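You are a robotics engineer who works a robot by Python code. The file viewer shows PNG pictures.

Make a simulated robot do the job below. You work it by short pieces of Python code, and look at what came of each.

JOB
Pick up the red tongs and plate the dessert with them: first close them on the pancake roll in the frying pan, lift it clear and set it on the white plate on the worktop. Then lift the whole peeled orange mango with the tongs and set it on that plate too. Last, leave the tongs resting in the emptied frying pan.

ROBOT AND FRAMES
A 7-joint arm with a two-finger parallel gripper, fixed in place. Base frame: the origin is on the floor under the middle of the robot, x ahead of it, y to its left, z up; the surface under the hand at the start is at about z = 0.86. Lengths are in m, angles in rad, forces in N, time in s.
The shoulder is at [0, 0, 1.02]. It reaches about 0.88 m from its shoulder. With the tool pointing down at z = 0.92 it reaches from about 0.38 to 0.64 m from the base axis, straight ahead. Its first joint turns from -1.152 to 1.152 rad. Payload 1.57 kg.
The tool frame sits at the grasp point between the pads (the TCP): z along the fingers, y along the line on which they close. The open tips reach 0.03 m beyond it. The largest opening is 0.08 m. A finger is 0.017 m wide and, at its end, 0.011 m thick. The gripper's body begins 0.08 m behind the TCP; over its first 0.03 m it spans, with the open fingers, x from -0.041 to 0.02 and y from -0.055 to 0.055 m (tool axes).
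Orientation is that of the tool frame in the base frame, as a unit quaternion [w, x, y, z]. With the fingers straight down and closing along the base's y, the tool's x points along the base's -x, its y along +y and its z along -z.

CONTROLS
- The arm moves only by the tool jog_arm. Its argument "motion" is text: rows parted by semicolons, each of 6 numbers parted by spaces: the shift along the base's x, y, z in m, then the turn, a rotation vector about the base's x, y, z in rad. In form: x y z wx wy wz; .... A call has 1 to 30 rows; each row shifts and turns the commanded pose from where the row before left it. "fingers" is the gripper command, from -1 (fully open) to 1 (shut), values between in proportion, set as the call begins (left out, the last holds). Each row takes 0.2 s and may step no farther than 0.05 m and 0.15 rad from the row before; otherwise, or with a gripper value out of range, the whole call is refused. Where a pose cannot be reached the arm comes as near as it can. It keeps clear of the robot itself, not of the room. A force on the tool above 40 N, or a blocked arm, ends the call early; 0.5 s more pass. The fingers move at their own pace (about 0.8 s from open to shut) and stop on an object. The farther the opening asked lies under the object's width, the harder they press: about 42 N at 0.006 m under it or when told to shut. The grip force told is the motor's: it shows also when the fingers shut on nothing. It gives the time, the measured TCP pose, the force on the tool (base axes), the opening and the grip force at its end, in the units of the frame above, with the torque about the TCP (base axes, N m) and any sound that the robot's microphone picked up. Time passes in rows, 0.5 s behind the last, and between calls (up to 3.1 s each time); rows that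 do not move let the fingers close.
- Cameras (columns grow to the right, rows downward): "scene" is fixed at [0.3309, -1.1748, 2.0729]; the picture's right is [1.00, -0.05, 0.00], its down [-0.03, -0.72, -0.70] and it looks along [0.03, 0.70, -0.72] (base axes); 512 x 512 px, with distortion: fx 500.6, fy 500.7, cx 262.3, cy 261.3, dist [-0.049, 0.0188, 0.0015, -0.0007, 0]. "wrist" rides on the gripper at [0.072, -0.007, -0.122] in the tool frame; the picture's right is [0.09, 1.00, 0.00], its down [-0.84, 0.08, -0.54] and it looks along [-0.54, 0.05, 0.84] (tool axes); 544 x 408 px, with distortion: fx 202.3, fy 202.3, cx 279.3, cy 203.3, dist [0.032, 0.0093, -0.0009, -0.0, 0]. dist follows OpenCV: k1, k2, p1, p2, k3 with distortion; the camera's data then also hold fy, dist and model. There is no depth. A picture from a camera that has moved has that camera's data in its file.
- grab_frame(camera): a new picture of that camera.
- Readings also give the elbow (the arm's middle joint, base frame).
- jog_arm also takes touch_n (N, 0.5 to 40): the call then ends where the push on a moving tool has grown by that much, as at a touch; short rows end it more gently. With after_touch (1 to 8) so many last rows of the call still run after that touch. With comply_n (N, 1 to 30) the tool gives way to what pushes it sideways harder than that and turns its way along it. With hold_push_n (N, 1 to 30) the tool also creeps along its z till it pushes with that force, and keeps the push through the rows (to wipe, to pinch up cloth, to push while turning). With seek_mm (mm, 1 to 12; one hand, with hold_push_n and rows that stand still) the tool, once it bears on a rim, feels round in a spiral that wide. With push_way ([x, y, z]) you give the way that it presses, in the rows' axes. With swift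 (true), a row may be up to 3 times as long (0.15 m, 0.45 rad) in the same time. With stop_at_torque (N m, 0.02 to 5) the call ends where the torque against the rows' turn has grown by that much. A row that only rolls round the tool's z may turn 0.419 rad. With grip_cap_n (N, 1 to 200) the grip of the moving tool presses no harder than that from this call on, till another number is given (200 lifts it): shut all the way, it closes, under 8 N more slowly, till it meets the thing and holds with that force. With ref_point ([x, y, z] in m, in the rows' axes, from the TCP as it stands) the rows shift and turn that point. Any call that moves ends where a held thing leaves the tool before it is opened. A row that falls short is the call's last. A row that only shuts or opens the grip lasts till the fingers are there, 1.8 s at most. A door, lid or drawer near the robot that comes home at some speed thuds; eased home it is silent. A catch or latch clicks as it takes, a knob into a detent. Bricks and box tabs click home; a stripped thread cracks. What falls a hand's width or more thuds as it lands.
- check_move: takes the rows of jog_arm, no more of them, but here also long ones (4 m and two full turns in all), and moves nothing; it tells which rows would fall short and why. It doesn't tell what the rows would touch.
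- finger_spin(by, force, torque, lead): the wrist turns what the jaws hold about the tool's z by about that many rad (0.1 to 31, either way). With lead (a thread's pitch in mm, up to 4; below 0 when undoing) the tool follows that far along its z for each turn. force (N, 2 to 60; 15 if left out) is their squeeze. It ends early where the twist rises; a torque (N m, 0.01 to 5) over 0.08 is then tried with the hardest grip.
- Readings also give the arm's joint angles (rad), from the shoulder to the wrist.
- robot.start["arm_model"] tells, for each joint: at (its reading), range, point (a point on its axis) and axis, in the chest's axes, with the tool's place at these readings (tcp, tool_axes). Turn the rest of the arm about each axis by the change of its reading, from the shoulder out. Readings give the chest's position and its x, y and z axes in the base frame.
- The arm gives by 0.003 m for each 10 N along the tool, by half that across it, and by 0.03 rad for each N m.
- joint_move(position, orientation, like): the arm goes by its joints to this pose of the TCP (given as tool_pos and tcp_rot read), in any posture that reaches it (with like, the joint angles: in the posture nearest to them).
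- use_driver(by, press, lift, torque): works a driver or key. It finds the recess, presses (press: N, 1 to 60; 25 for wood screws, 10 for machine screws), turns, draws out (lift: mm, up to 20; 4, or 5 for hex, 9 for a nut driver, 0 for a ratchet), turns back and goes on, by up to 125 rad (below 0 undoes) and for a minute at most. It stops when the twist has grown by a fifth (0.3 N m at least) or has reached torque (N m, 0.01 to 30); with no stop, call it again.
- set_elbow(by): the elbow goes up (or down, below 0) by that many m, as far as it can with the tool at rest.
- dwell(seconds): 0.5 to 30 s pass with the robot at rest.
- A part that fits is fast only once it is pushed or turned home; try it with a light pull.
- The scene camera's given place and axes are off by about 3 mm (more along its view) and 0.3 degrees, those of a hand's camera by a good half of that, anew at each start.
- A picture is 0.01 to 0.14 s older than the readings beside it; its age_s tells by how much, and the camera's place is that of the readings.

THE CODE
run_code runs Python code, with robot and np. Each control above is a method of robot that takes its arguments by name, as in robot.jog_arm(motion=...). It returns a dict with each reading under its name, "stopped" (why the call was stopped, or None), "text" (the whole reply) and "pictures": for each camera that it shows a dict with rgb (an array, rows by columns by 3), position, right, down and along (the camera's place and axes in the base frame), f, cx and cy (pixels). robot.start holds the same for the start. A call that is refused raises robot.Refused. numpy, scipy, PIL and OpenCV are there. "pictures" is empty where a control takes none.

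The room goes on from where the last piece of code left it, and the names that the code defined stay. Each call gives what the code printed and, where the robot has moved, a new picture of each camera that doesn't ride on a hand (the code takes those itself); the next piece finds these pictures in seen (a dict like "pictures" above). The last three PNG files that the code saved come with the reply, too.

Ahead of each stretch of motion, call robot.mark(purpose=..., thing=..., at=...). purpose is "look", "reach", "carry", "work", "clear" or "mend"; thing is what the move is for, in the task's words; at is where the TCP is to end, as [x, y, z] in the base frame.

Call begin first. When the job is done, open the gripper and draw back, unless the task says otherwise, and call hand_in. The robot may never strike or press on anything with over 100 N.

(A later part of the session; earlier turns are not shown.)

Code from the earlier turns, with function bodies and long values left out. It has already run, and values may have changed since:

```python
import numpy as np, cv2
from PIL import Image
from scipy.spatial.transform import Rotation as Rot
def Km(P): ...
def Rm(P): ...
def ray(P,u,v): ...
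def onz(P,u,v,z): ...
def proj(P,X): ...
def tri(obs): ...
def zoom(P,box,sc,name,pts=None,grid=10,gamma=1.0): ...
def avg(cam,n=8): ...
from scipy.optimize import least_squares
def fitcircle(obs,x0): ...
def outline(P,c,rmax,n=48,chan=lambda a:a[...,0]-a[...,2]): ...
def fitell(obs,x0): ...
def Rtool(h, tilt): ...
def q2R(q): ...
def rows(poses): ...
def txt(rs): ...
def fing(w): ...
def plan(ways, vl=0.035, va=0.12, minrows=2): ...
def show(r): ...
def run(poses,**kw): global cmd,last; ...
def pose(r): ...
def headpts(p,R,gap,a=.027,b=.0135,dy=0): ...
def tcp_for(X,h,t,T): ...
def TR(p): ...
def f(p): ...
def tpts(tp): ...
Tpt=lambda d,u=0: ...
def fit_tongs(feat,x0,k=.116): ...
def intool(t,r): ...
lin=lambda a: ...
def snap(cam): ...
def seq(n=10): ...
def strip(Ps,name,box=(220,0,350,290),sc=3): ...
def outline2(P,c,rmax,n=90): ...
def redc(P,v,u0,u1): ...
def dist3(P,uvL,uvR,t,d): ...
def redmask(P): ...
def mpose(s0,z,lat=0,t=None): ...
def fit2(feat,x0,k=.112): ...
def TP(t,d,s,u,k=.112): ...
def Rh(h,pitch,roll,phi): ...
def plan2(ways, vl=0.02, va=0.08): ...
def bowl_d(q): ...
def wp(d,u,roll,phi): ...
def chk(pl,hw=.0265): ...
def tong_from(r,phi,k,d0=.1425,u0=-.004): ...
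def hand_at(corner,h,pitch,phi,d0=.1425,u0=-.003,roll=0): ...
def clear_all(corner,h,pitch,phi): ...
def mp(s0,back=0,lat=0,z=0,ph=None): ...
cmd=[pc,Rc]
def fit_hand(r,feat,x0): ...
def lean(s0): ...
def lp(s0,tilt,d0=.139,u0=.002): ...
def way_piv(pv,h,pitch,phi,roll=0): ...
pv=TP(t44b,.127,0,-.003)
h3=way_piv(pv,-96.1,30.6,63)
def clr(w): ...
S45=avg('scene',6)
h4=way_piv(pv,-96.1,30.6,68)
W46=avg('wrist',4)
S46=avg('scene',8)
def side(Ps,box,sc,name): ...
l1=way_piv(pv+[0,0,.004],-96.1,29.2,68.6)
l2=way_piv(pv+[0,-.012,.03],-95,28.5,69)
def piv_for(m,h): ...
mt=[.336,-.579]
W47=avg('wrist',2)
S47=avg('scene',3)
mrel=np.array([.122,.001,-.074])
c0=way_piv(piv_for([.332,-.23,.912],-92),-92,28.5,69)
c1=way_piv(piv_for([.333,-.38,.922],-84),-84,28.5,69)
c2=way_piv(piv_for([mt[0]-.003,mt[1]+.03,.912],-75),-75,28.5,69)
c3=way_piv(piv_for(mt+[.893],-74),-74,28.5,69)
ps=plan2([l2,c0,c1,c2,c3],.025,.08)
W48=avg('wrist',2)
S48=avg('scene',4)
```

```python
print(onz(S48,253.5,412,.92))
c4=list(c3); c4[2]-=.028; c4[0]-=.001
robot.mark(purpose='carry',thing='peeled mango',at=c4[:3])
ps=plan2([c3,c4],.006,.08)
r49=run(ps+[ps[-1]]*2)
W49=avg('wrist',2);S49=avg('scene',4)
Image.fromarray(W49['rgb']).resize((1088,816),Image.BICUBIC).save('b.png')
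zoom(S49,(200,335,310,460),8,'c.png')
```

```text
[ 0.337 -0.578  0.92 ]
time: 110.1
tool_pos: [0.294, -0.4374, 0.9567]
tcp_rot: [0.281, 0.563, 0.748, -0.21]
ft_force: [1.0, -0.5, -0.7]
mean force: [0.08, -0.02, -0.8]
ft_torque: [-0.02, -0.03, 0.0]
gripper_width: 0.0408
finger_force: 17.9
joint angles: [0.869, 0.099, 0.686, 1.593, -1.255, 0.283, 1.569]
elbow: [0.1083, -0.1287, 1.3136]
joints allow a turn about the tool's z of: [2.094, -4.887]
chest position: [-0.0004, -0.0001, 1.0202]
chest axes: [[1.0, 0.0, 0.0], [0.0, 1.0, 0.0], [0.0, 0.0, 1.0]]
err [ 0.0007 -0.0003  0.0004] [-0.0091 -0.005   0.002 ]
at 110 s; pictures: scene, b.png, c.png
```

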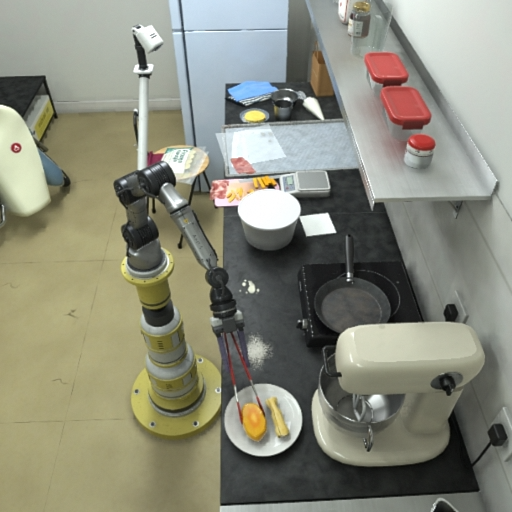

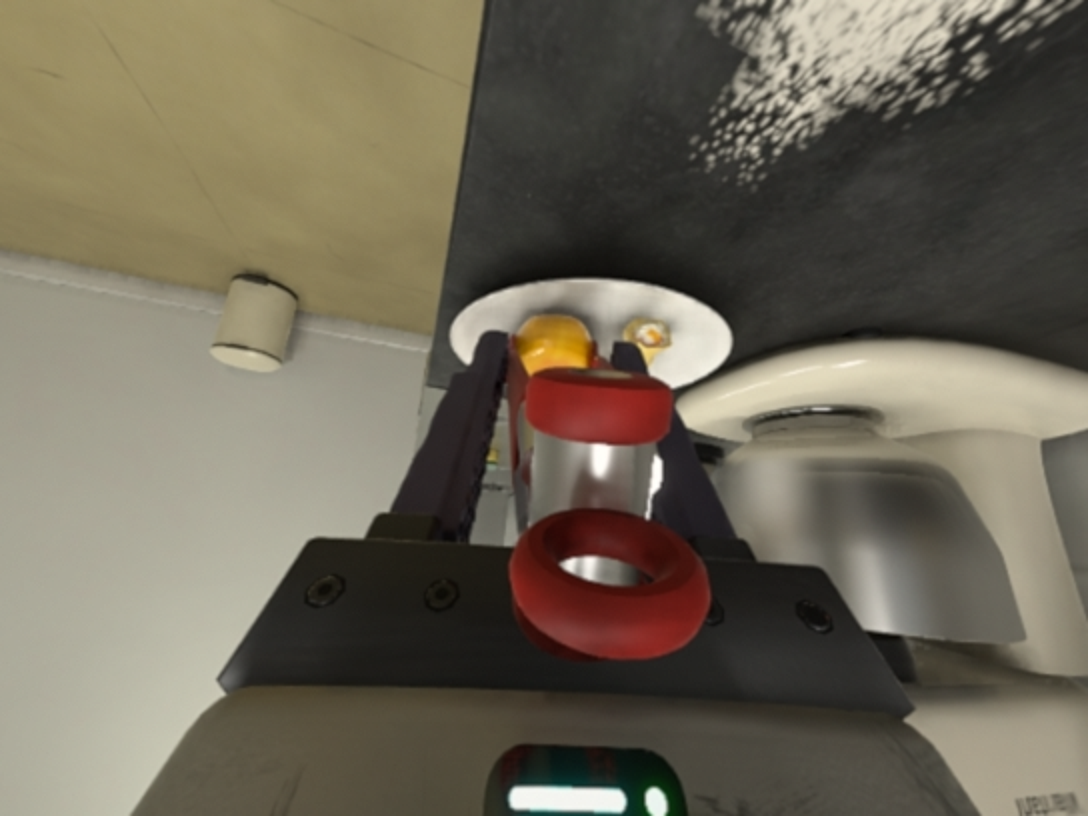

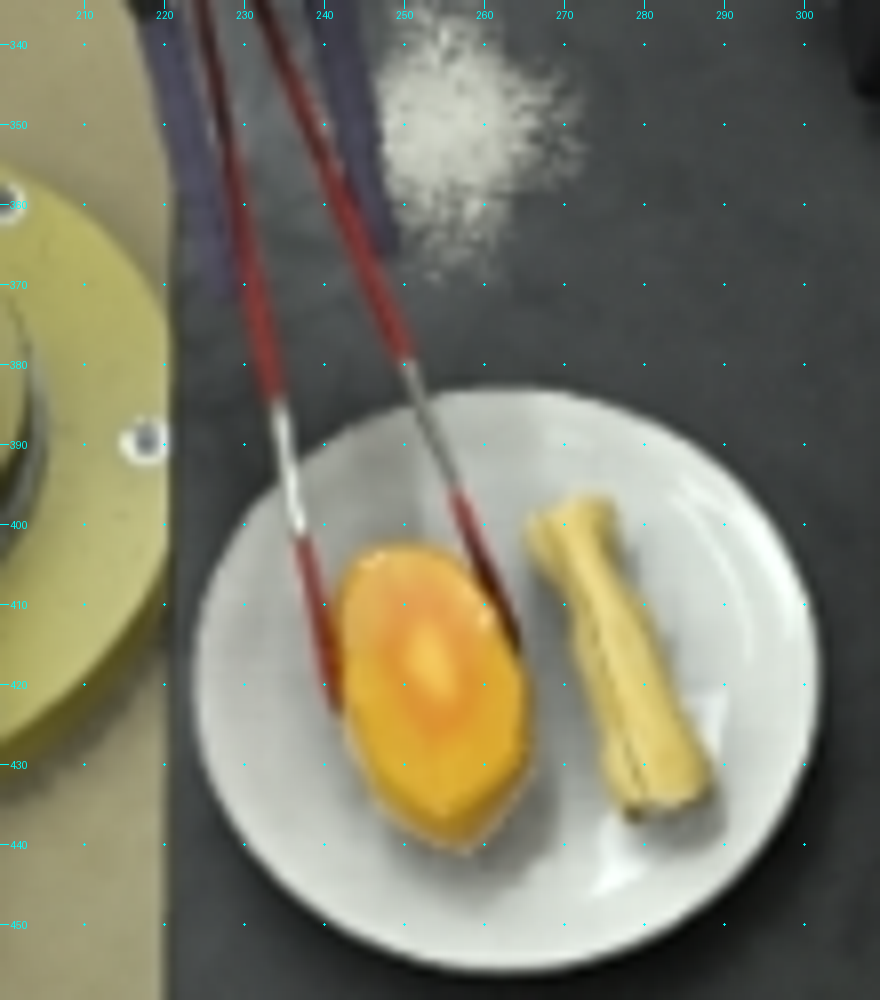

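```python
c5=list(c4); c5[2]+=.001
robot.mark(purpose='clear',thing='peeled mango',at=c5[:3])
ps=plan2([c4,c5],.006,.08)
r50=run(ps,fingers=fing(.0432))
W50=avg('wrist',2);S50=avg('scene',4)
side([W49,W50],(215,130,375,345),3,'b.png')
side([S49,S50],(215,345,295,460),7,'c.png')
```

```text
time: 111.2
tool_pos: [0.2945, -0.4371, 0.9567]
tcp_rot: [0.277, 0.564, 0.75, -0.209]
ft_force: [0.1, 0.1, -1.0]
ft_torque: [-0.03, 0.0, 0.01]
gripper_width: 0.0437
finger_force: 0.0
joint angles: [0.866, 0.113, 0.663, 1.602, -1.23, 0.288, 1.548]
elbow: [0.1094, -0.1323, 1.3152]
joints allow a turn about the tool's z of: [2.094, -4.887]
chest position: [-0.0004, -0.0001, 1.0202]
chest axes: [[1.0, 0.0, 0.0], [0.0, 1.0, 0.0], [0.0, 0.0, 1.0]]
err [ 0.0012 -0.     -0.0006] [-0.0017  0.0006  0.0016]
at 111 s; pictures: scene, b.png, c.png
```

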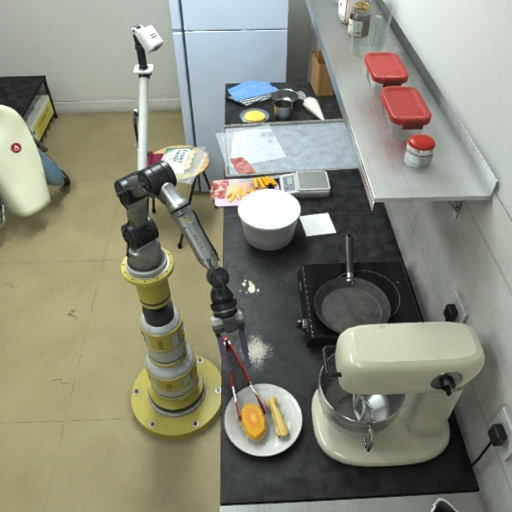

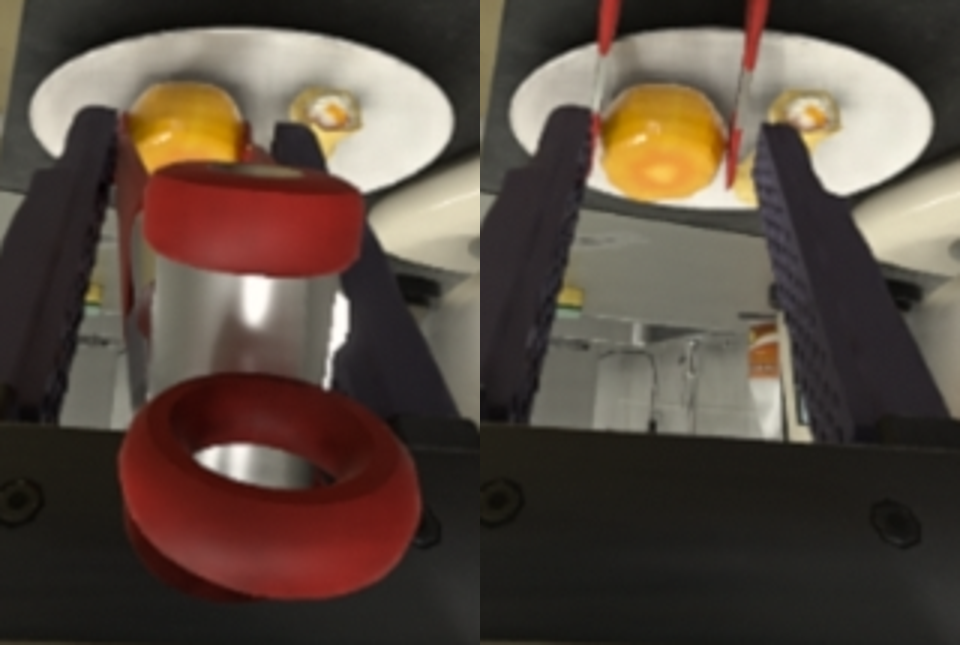

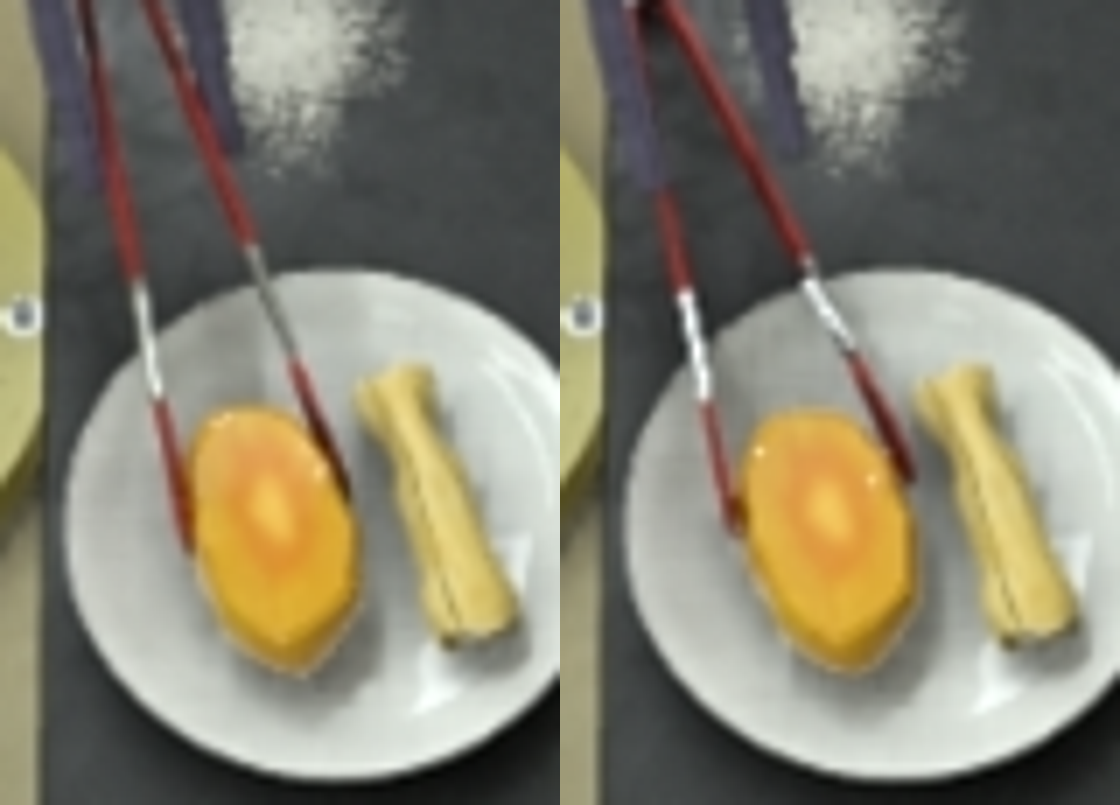

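```python
W50=avg('wrist',6);S50=avg('scene',8)
Image.fromarray(W50['rgb']).resize((1088,816),Image.BICUBIC).save('a.png')
zoom(W50,(225,100,335,215),8,'b.png',gamma=.8)
zoom(S50,(205,320,310,460),8,'c.png',gamma=.8)
```

```text
at 111 s; pictures: a.png, b.png, c.png
```

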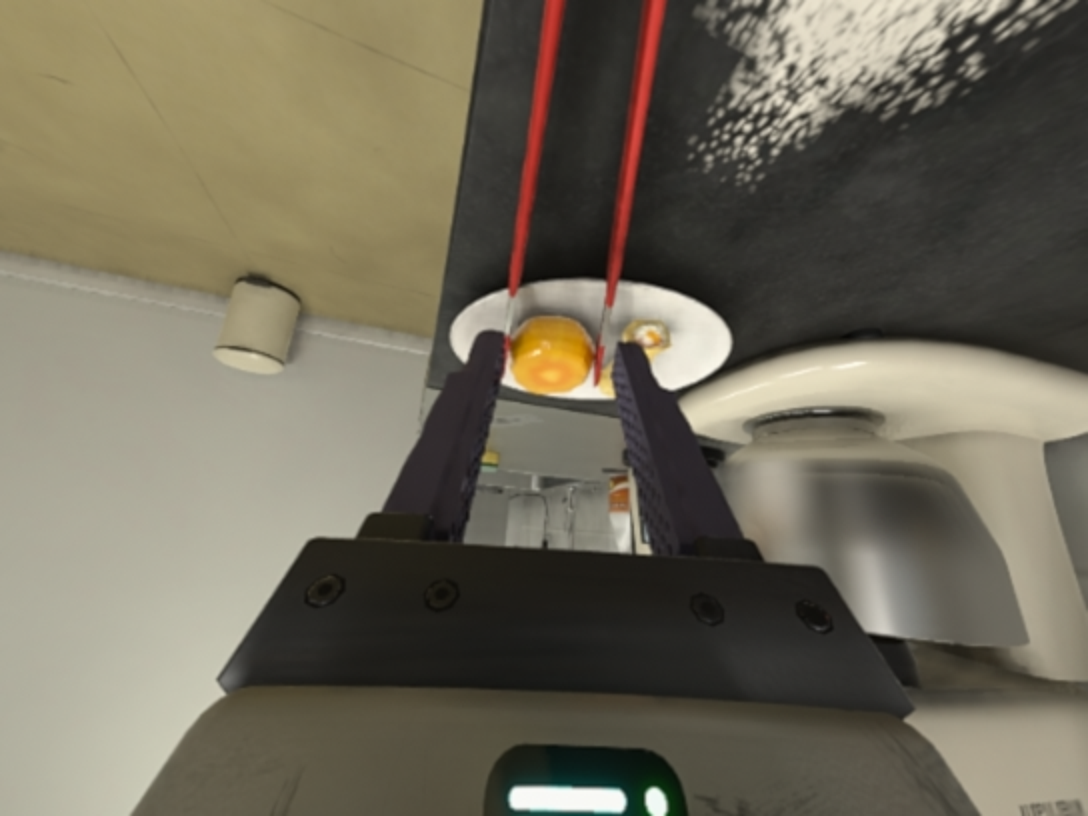

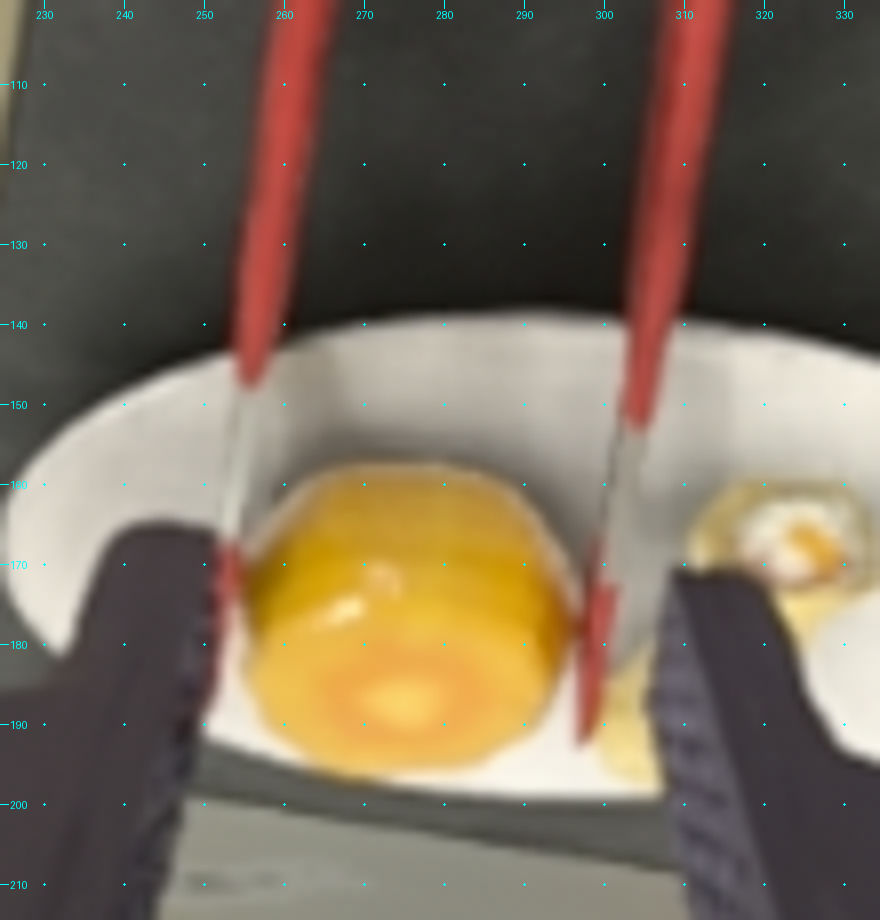

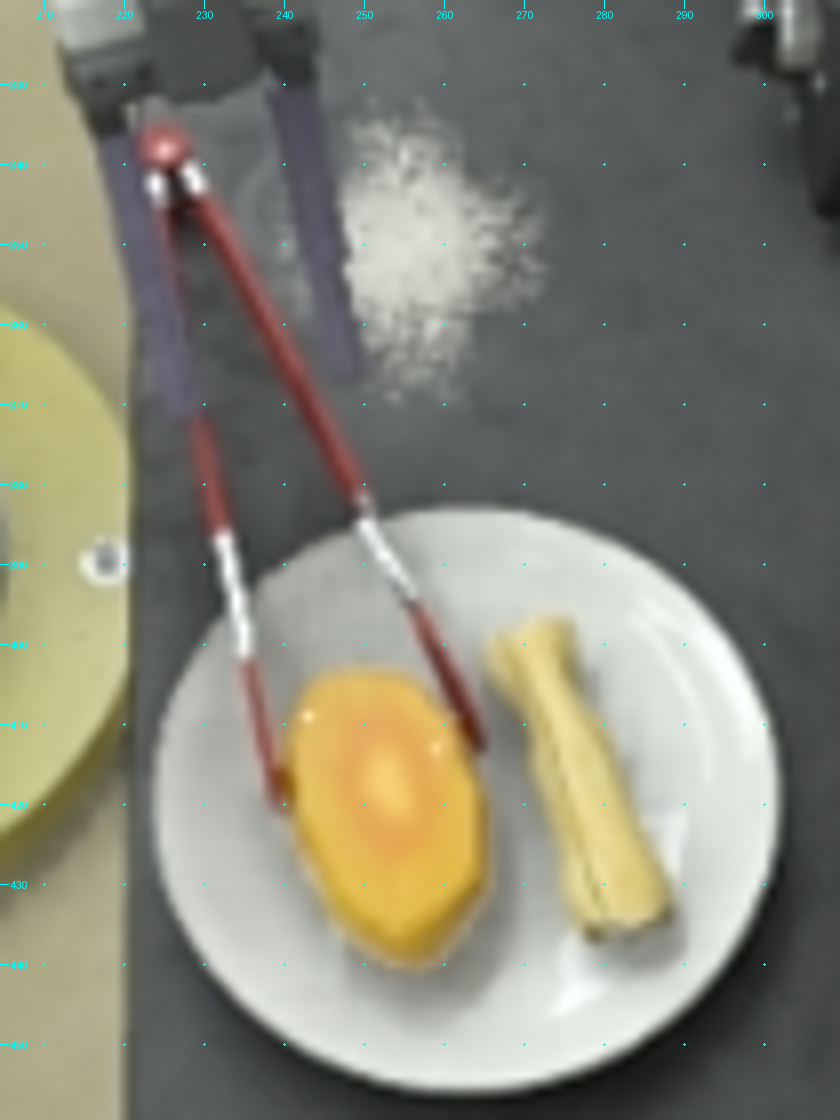

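```python
f50=[(W50,(255.7,148),(.161,-1,.008)),(W50,(304.3,153.2),(.161,1,.008)),(W50,(253.2,167),(.207,-1,.006)),(W50,(299.7,172.5),(.207,1,.006)),
(W50,(297.7,192.5),(.261,1,.012)),
(S50,(232.2,386.3),(.161,-1,.008)),(S50,(249.3,381.3),(.161,1,.008)),(S50,(235.5,401.8),(.207,-1,.006)),(S50,(256.4,395.4),(.207,1,.006)),(S50,(225,337.7),(0,0,.012))]
t50,res=fit2(f50,[.262,-.33,.874,-73,-4,0],.113);print(t50,res)
for q in[(.264,-1,0),(.264,1,0),(.125,1,0),(.125,-1,0),(0,0,0)]: print(q,TP(t50,*q,k=.113))
pts=[TP(t50,d,s,.011,k=.113) for d in(.03,.045,.06,.08,.1,.125) for s in(-1,1)]
zoom(W50,(225,0,355,215),5,'b.png',gamma=.8,pts=proj(W50,pts))
zoom(S50,(205,320,310,460),7,'c.png',gamma=.8,pts=proj(S50,pts))
```

```text
[  0.2636  -0.3271   0.8821 -74.5857  -1.4616   0.9393] [ 0.6 -0.2 -0.9 -0.2 -0.   0.3  0.6 -0.2 -0.2  0.4 -0.   0.1 -0.   0.
 -0.3  0.3 -0.   0.3 -0.1 -0.9]
(0.264, -1, 0) [ 0.2997 -0.5909  0.8883]
(0.264, 1, 0) [ 0.3678 -0.5721  0.8894]
(0.125, 1, 0) [ 0.3158 -0.4423  0.8856]
(0.125, -1, 0) [ 0.2779 -0.4528  0.885 ]
(0, 0, 0) [ 0.2636 -0.3271  0.8821]
at 111 s; pictures: b.png, c.png
```

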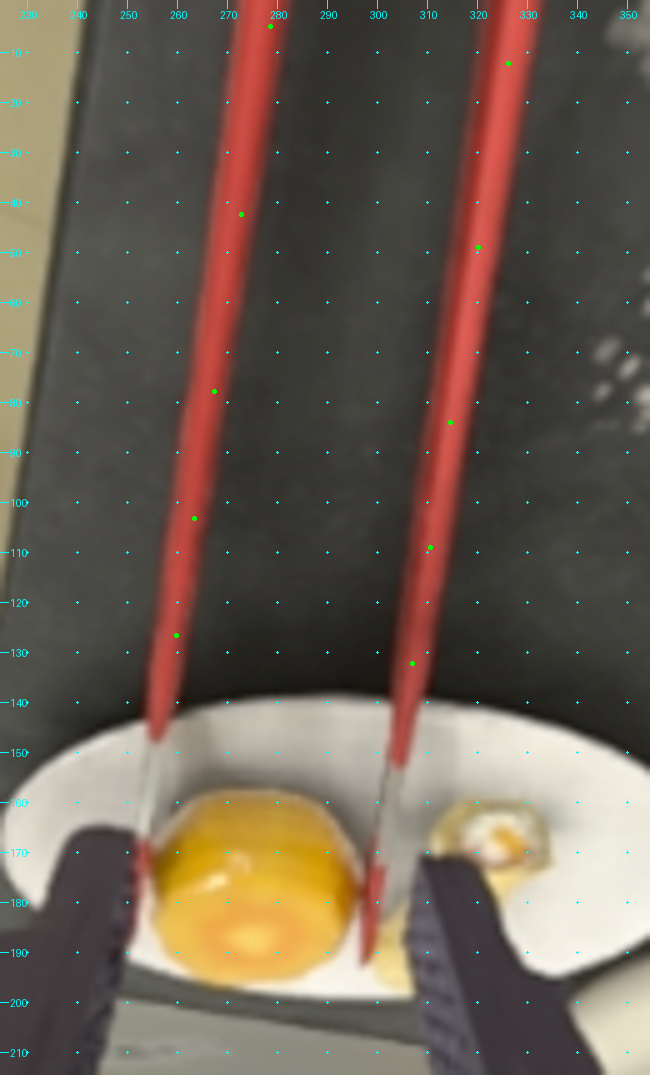

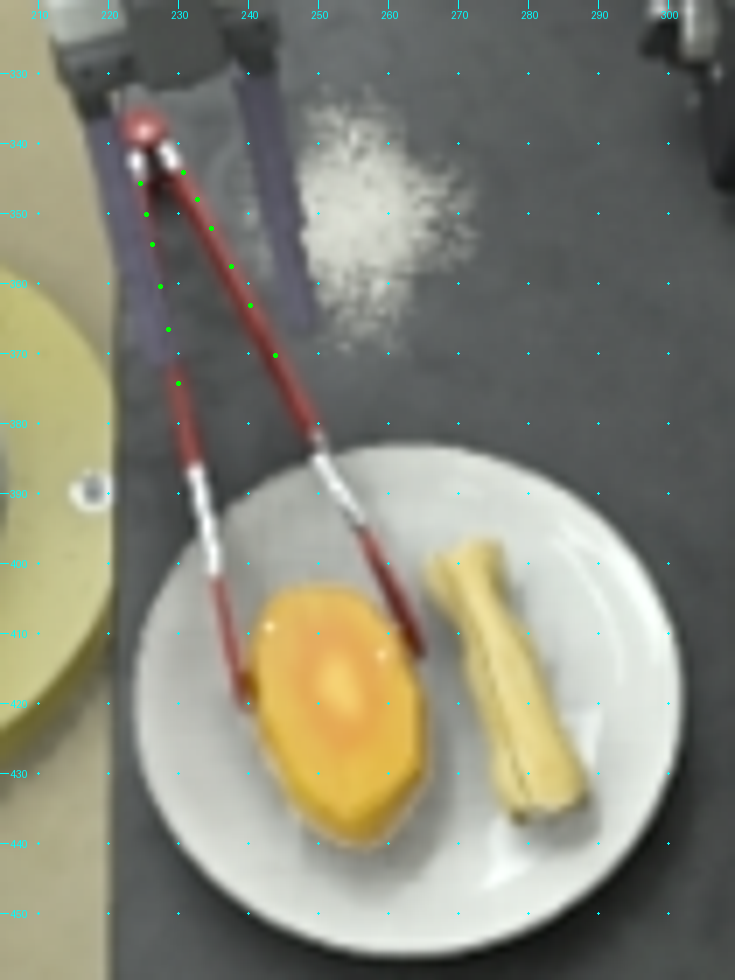

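```python
def way_tip(tp,h,tilt): return [float(v) for v in np.array(tp)-Rtool(h,tilt)@[0,0,.03]]+[h,tilt]
gp=np.array([.3158,-.4423,.873])
k0=c5[:3]+[-74,40.5]; assert np.allclose(Rtool(-74,40.5),cmd[1],atol=1e-3)
k1=way_tip(gp+[0,0,.034],-68.3,27); k2=way_tip(gp,-68.3,26)
robot.mark(purpose='mend',thing='red tongs',at=k2[:3])
r51=run(plan([k0,k1],.015,.07),fingers=fing(.022))
W51=avg('wrist',3);S51=avg('scene',4)
pts=[TP(t50,d,s,.011,k=.113) for d in(.03,.045,.06,.08,.1,.125,.161) for s in(-1,1)]
zoom(W51,(180,30,360,260),4,'b.png',gamma=.8,pts=proj(W51,pts),grid=20)
zoom(S51,(205,320,310,460),7,'c.png',gamma=.8)
```

```text
time: 112.7
tool_pos: [0.3106, -0.4306, 0.9349]
tcp_rot: [0.193, 0.549, 0.803, -0.13]
ft_force: [-0.7, -0.2, -0.1]
ft_torque: [0.02, -0.02, -0.02]
gripper_width: 0.0216
finger_force: 0.1
joint angles: [0.887, 0.461, 0.152, 1.759, -0.412, 0.346, 0.67]
elbow: [0.1345, -0.1674, 1.3175]
joints allow a turn about the tool's z of: [2.269, -3.665]
chest position: [-0.0004, -0.0001, 1.0202]
chest axes: [[1.0, 0.0, 0.0], [0.0, 1.0, 0.0], [0.0, 0.0, 1.0]]
err [-0.0002 -0.001   0.0012] [ 0.0027 -0.0023 -0.0066]
at 113 s; pictures: scene, b.png, c.png
```

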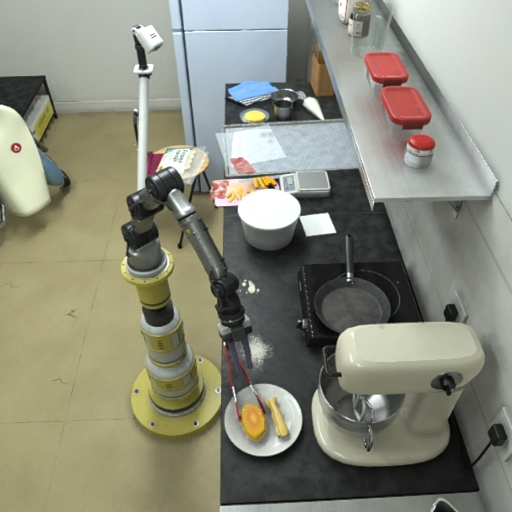

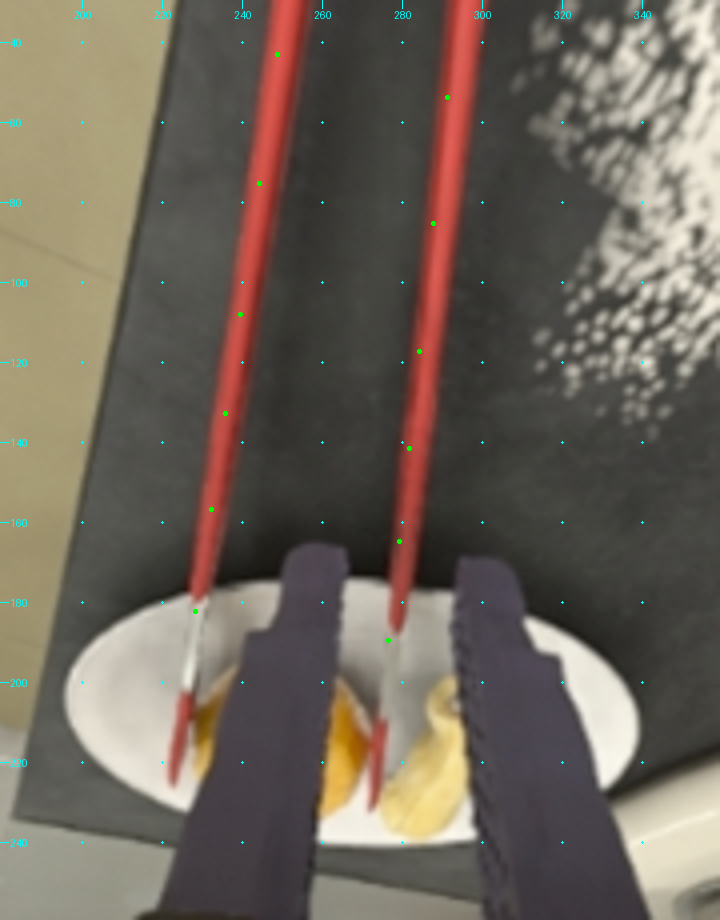

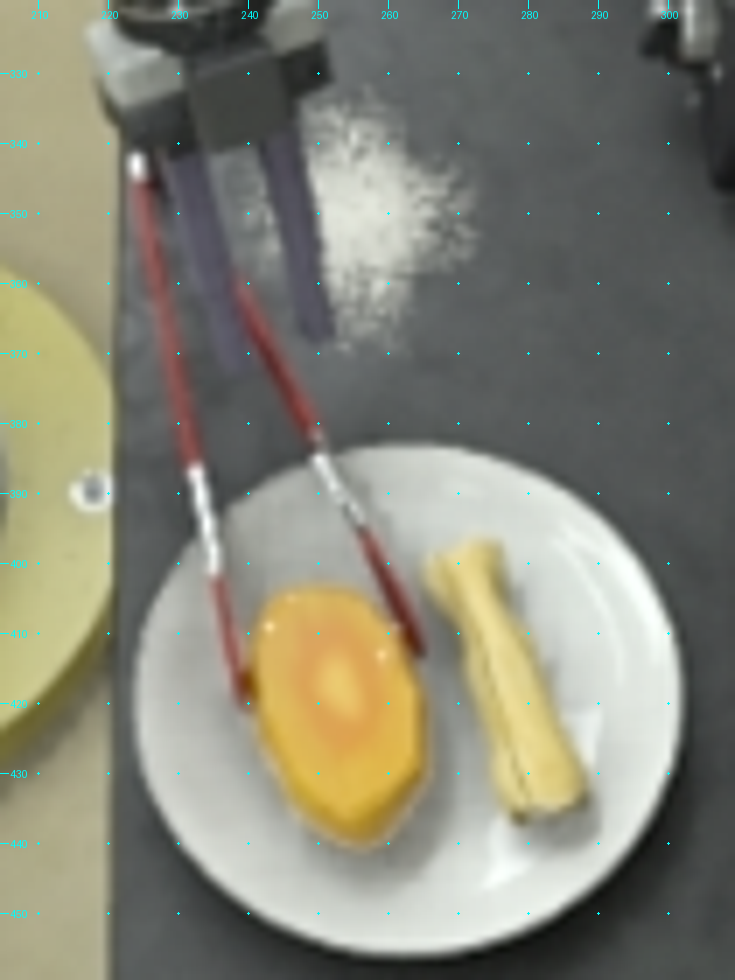

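```python
gp=np.array([.3164,-.4421,.871]); k2=way_tip(gp,-68.3,26)
robot.mark(purpose='mend',thing='red tongs',at=k2[:3])
r=run(plan([k1,k2],.012,.07))
if not r['stopped'] and abs(r['ft_force'][2])<3:
    r52=run([tuple(cmd)]*2,fingers=1)
W52=avg('wrist',3);S52=avg('scene',4)
zoom(W52,(180,30,360,280),4,'b.png',gamma=.8,pts=proj(W52,pts),grid=20)
zoom(S52,(205,320,310,460),7,'c.png',gamma=.8)
```

```text
time: 114.1
tool_pos: [0.312, -0.4298, 0.8973]
tcp_rot: [0.187, 0.549, 0.805, -0.128]
ft_force: [0.1, -1.0, 0.2]
ft_torque: [0.0, 0.0, 0.0]
gripper_width: 0.0216
finger_force: 0.0
joint angles: [0.885, 0.499, 0.216, 1.745, -0.525, 0.278, 0.791]
elbow: [0.1468, -0.1812, 1.302]
joints allow a turn about the tool's z of: [2.269, -3.665]
chest position: [-0.0004, -0.0001, 1.0202]
chest axes: [[1.0, 0.0, 0.0], [0.0, 1.0, 0.0], [0.0, 0.0, 1.0]]
err [ 0.0005  0.0001 -0.0007] [-0.0033 -0.0005 -0.0052]
time: 114.9
tool_pos: [0.312, -0.4303, 0.8988]
tcp_rot: [0.185, 0.548, 0.806, -0.125]
ft_force: [-0.5, -1.5, 1.1]
mean force: [0.06, -0.61, 0.03]
ft_torque: [0.16, 0.04, 0.03]
gripper_width: 0.0029
finger_force: 41.7
joint angles: [0.888, 0.508, 0.202, 1.745, -0.487, 0.284, 0.749]
elbow: [0.146, -0.1796, 1.3046]
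joints allow a turn about the tool's z of: [2.269, -3.665]
chest position: [-0.0004, -0.0001, 1.0202]
chest axes: [[1.0, 0.0, 0.0], [0.0, 1.0, 0.0], [0.0, 0.0, 1.0]]
err [ 0.0005 -0.0004  0.0008] [ 0.0036  0.0001 -0.0019]
at 115 s; pictures: scene, b.png, c.png
```

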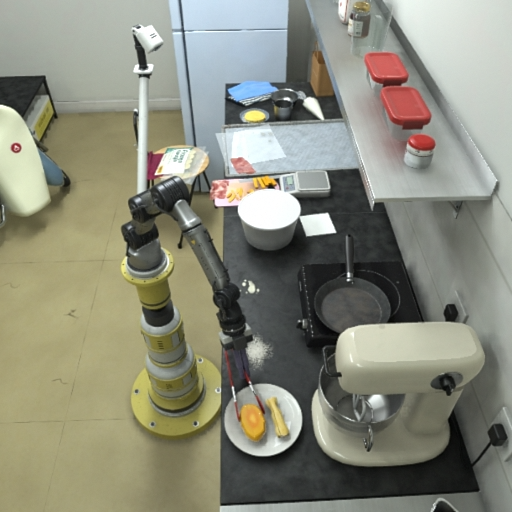

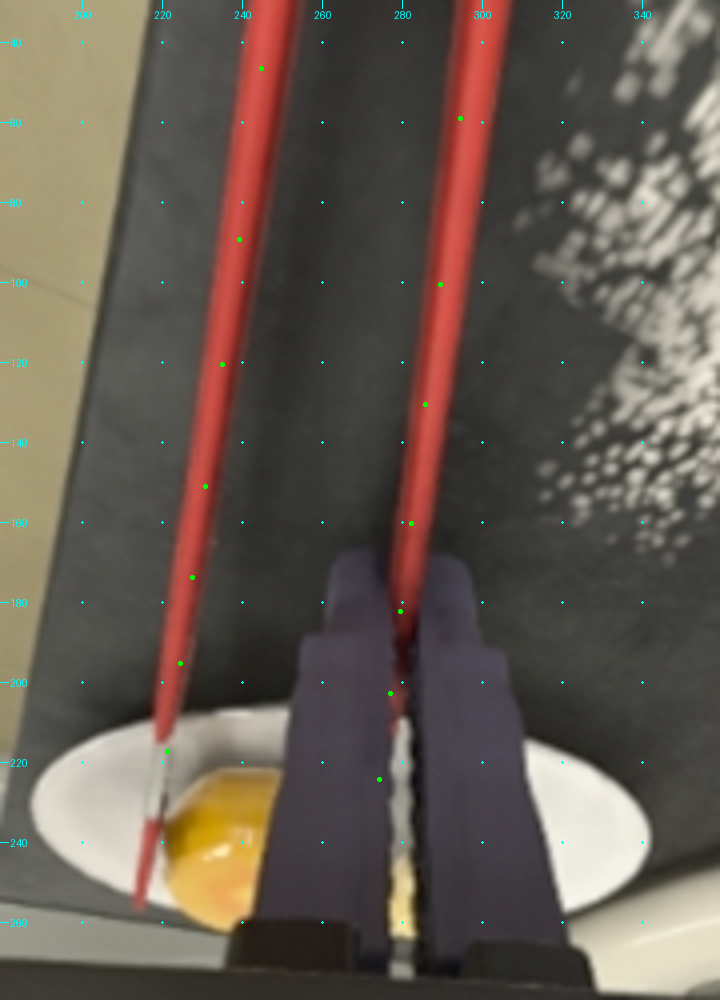

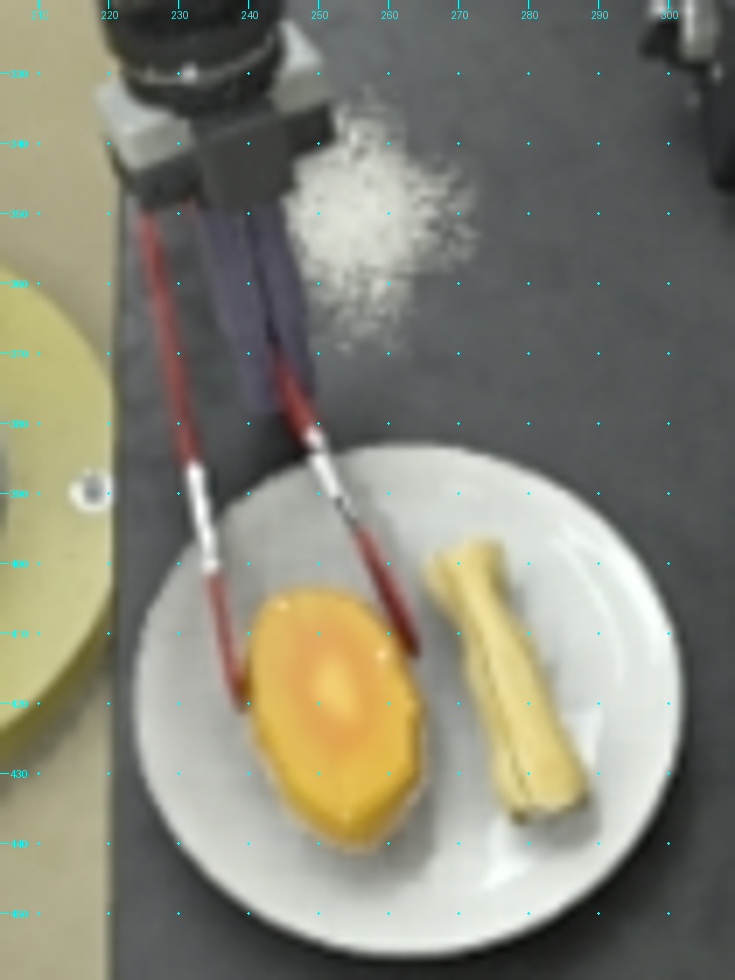

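```python
ab=np.array([np.cos(np.radians(-75)),np.sin(np.radians(-75)),0])
k3=way_tip(gp-ab*.012+[0,0,.009],-68.3,26); k4=way_tip(gp-ab*.035+[0,0,.04],-68.3,26); k5=way_tip([.322,-.375,.955],-63,25)
robot.mark(purpose='carry',thing='red tongs',at=[.567,-.236,.98])
r53=run(plan([k2,k3,k4,k5],.018,.07))
W53=avg('wrist',3);S53=avg('scene',6)
zoom(W53,(180,30,360,280),4,'b.png',gamma=.8,grid=10)
zoom(S53,(205,300,310,460),7,'c.png',gamma=.8)
```

```text
time: 117.1
tool_pos: [0.3165, -0.3638, 0.9833]
tcp_rot: [0.188, 0.51, 0.832, -0.114]
ft_force: [0.5, 0.1, -1.3]
ft_torque: [0.01, -0.02, -0.03]
gripper_width: 0.0029
finger_force: 42.0
joint angles: [0.798, 0.291, 0.131, 1.873, -0.298, 0.44, 0.546]
elbow: [0.1105, -0.1114, 1.3533]
joints allow a turn about the tool's z of: [2.443, -3.491]
chest position: [-0.0004, -0.0001, 1.0202]
chest axes: [[1.0, 0.0, 0.0], [0.0, 1.0, 0.0], [0.0, 0.0, 1.0]]
err [ 0.0003 -0.0001  0.0011] [-0.0052 -0.005   0.0002]
at 117 s; pictures: scene, b.png, c.png
```

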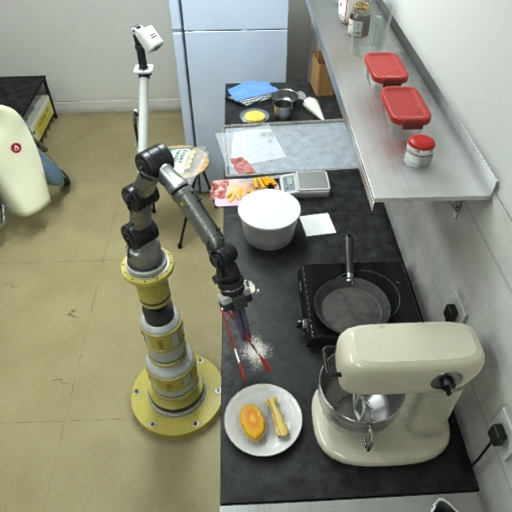

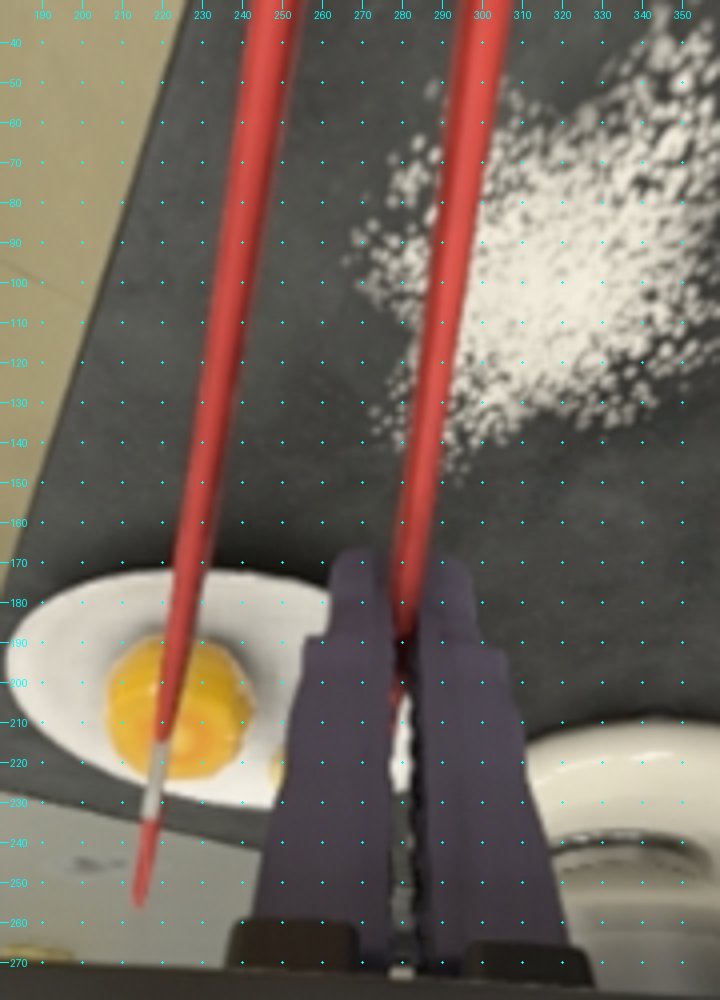

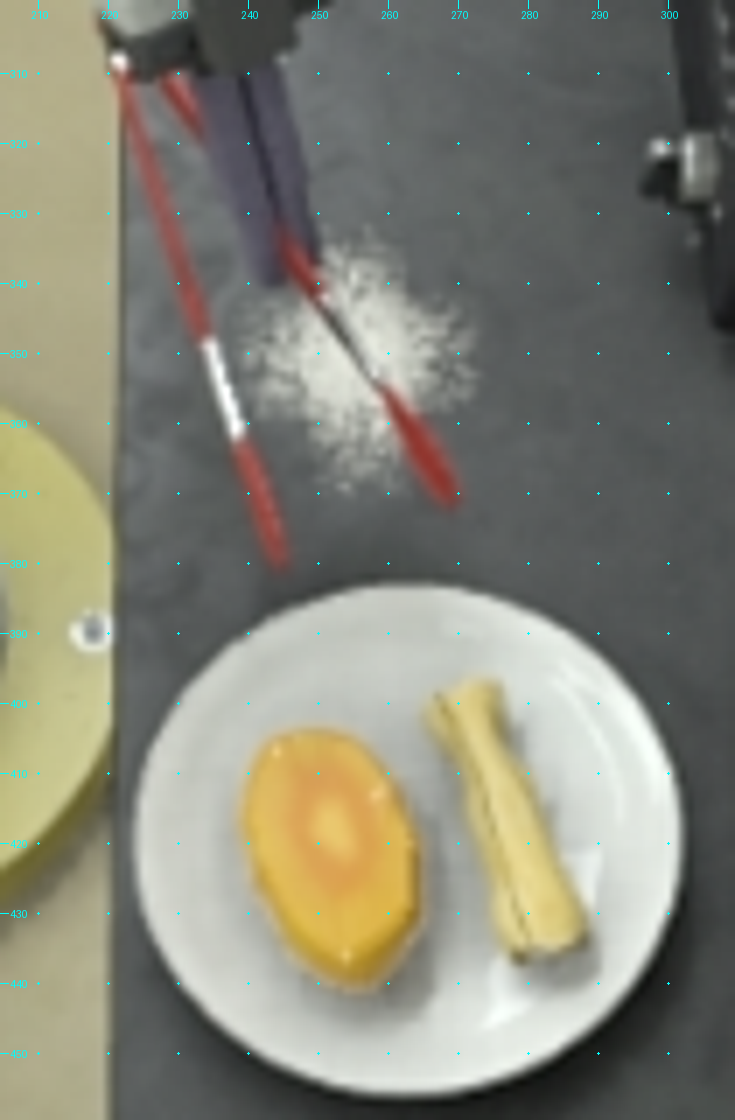

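```python
f53=[(W53,(219.7,214.7),(.161,-1,.008)),(W53,(217.1,233.8),(.207,-1,.006)),(W53,(214.2,256),(.261,-1,.012)),
(S53,(233.9,348.4),(.161,-1,.008)),(S53,(250.6,341.8),(.161,1,.008)),(S53,(238.6,362.2),(.207,-1,.006)),(S53,(259,354.8),(.207,1,.006)),
(S53,(244.8,380.7),(.264,-1,0)),(S53,(269.8,371.8),(.264,1,0))]
p,R=pose(r53)
def res_(t):
    out=[]
    for P,uv,q in f53: out+=list(proj(P,TP(t,*q,k=.114))[0]-uv)
    for d,u in[(.11,.008),(.135,.008),(.12,-.008)]: out.append(700*(R.T@(TP(t,d,1,u,k=.114)-p))[1])
    for s,(u,v) in[(-1,(247,40)),(1,(299.5,40)),(-1,(236.5,100)),(1,(291,100))]:
        q=proj(W53,[TP(t,d,s,.004,k=.114) for d in np.arange(0.0,.15,.005)]); out.append(np.interp(v,q[:,1],q[:,0])-u)
    return out
s=least_squares(res_,[.26,-.26,.96,-70,-2,0]); t53=s.x; print(t53,s.fun.round(1))
hT=R.T@(t53[:3]-p); RT=R.T@TR(t53); print('tip in tongs',TR(t53).T@(p+R@[0,0,.03]-t53[:3]))
p2,R2=pose(r52); print('at grip: hinge',p2+R2@hT,'pitch',np.degrees(np.arcsin(-(R2@RT)[2,0])))
def tp_at(w,d,s,u): return np.array(w[:3])+Rtool(w[3],w[4])@(hT+RT@[d,s*(.0055+.114*d),u])
pc_=np.array([.632,-.272])
def pan_way(ht,tilt,dz,adv=.073):
    w=[0,0,0,ht+6.4,tilt]; a=np.array([np.cos(np.radians(ht)),np.sin(np.radians(ht))])
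    w[:3]=[float(v) for v in np.r_[pc_+a*adv,.928+dz]-tp_at(w,.264,0,-.014)]; return w
def rimgap(w):
    o=[]
    for s in(-1,1):
        q=np.array([tp_at(w,d,s,-.011) for d in np.arange(0.02,.13,.001)]); i=np.argmin(abs(np.linalg.norm(q[:,:2]-pc_,axis=1)-.108)); o.append((round(.02+i*.001,3),round(float(q[i,2]-.9526),4)))
    return o
for tl in(13,14,15,16,17):
    w=pan_way(-20,tl,0); print(tl,np.round(w,4),rimgap(w),[tp_at(w,.264,s,-.014).round(4) for s in(-1,1)],(np.array(w[:3])+Rtool(*w[3:])@[.0085,0,.03]).round(4))
```

```text
[  0.2565  -0.2641   0.9702 -69.3584  -1.1269  -1.2238] [ 1.   0.3  0.6  0.1 -0.1 -0.6 -0.4 -1.8 -0.2 -0.9 -0.5 -0.8  0.1 -0.8
 -0.7  0.7  0.5  0.1 -1.6 -1.5 -1.8 -0.1 -0.6  1.8 -0.2]
tip in tongs [ 0.1269  0.0228 -0.016 ]
at grip: hinge [ 0.2617 -0.3255  0.8849] pitch -1.5413423573916847
13 [  0.575   -0.2277   0.9808 -13.6     13.    ] [(np.float64(0.08), 0.0147), (np.float64(0.08), 0.0133)] [array([ 0.6887, -0.3305,  0.9297]), array([ 0.7125, -0.2635,  0.9263])] [ 0.5735 -0.2273  0.9496]
14 [  0.5741  -0.2275   0.9783 -13.6     14.    ] [(np.float64(0.08), 0.0115), (np.float64(0.081), 0.01)] [array([ 0.6887, -0.3305,  0.9296]), array([ 0.7125, -0.2635,  0.9264])] [ 0.5731 -0.2272  0.9472]
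15 [  0.5733  -0.2273   0.9759 -13.6     15.    ] [(np.float64(0.081), 0.0082), (np.float64(0.081), 0.0069)] [array([ 0.6886, -0.3305,  0.9295]), array([ 0.7126, -0.2635,  0.9265])] [ 0.5728 -0.2272  0.9447]
16 [  0.5725  -0.2271   0.9734 -13.6     16.    ] [(np.float64(0.082), 0.0049), (np.float64(0.082), 0.0037)] [array([ 0.6886, -0.3305,  0.9295]), array([ 0.7126, -0.2635,  0.9265])] [ 0.5726 -0.2271  0.9423]
17 [  0.5717  -0.2269   0.971  -13.6     17.    ] [(np.float64(0.082), 0.0018), (np.float64(0.082), 0.0006)] [array([ 0.6886, -0.3304,  0.9294]), array([ 0.7126, -0.2635,  0.9266])] [ 0.5723 -0.227   0.9398]
at 117 s; pictures: none, as the robot has not moved
```

```python
k6=way_tip([.375,-.305,.992],-46,23); k7=way_tip([.52,-.238,.992],-20,18); k8=pan_way(-20,15.5,.014)
ps=plan([k5,k6,k7,k8],.024,.08); print(len(ps))
for q,Q in ps[::2]:
    tl=[q+Q@(hT+RT@[.264,s*.039,-.014]) for s in(-1,1)]
    print(q.round(3),[(round(float(np.hypot(*(t[:2]-pc_))),3),round(float(t[2]),3),round(float(np.hypot(*(t[:2]-[.587,-.584]))),3)) for t in tl])
robot.mark(purpose='carry',thing='red tongs',at=[k8[0],k8[1],k8[2]-.014])
r54=run(ps+[ps[-1]]*1)
W54=avg('wrist',3);S54=avg('scene',6)
Image.fromarray(W54['rgb']).resize((1088,816),Image.BICUBIC).save('b.png')
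zoom(S54,(280,230,400,345),8,'c.png',gamma=.7)
```

```text
16
[ 0.319 -0.358  0.986] [(0.399, 0.964, 0.276), (0.324, 0.962, 0.217)]
[ 0.337 -0.329  1.005] [(0.352, 0.981, 0.251), (0.275, 0.979, 0.21)]
[ 0.365 -0.298  1.02 ] [(0.288, 0.993, 0.222), (0.21, 0.991, 0.214)]
[ 0.404 -0.273  1.02 ] [(0.221, 0.99, 0.203), (0.143, 0.988, 0.23)]
[ 0.446 -0.254  1.02 ] [(0.157, 0.987, 0.203), (0.079, 0.984, 0.257)]
[ 0.49  -0.24   1.021] [(0.102, 0.983, 0.22), (0.025, 0.981, 0.291)]
[ 0.534 -0.231  1.014] [(0.074, 0.973, 0.246), (0.042, 0.97, 0.323)]
[ 0.567 -0.227  0.993] [(0.079, 0.949, 0.266), (0.076, 0.945, 0.344)]
time: 120.8
tool_pos: [0.5748, -0.2281, 0.9887]
tcp_rot: [0.135, 0.121, 0.983, -0.018]
ft_force: [-0.1, 0.5, -2.0]
ft_torque: [0.03, 0.0, 0.01]
gripper_width: 0.0029
finger_force: 41.4
joint angles: [0.389, 0.773, -0.031, 1.162, 0.045, 0.967, -0.166]
elbow: [0.252, -0.1017, 1.2687]
joints allow a turn about the tool's z of: [3.142, -2.793]
chest position: [-0.0004, -0.0001, 1.0202]
chest axes: [[1.0, 0.0, 0.0], [0.0, 1.0, 0.0], [0.0, 0.0, 1.0]]
err [ 0.0019 -0.0009  0.    ] [-0.0033 -0.002  -0.008 ]
at 121 s; pictures: scene, b.png, c.png
```

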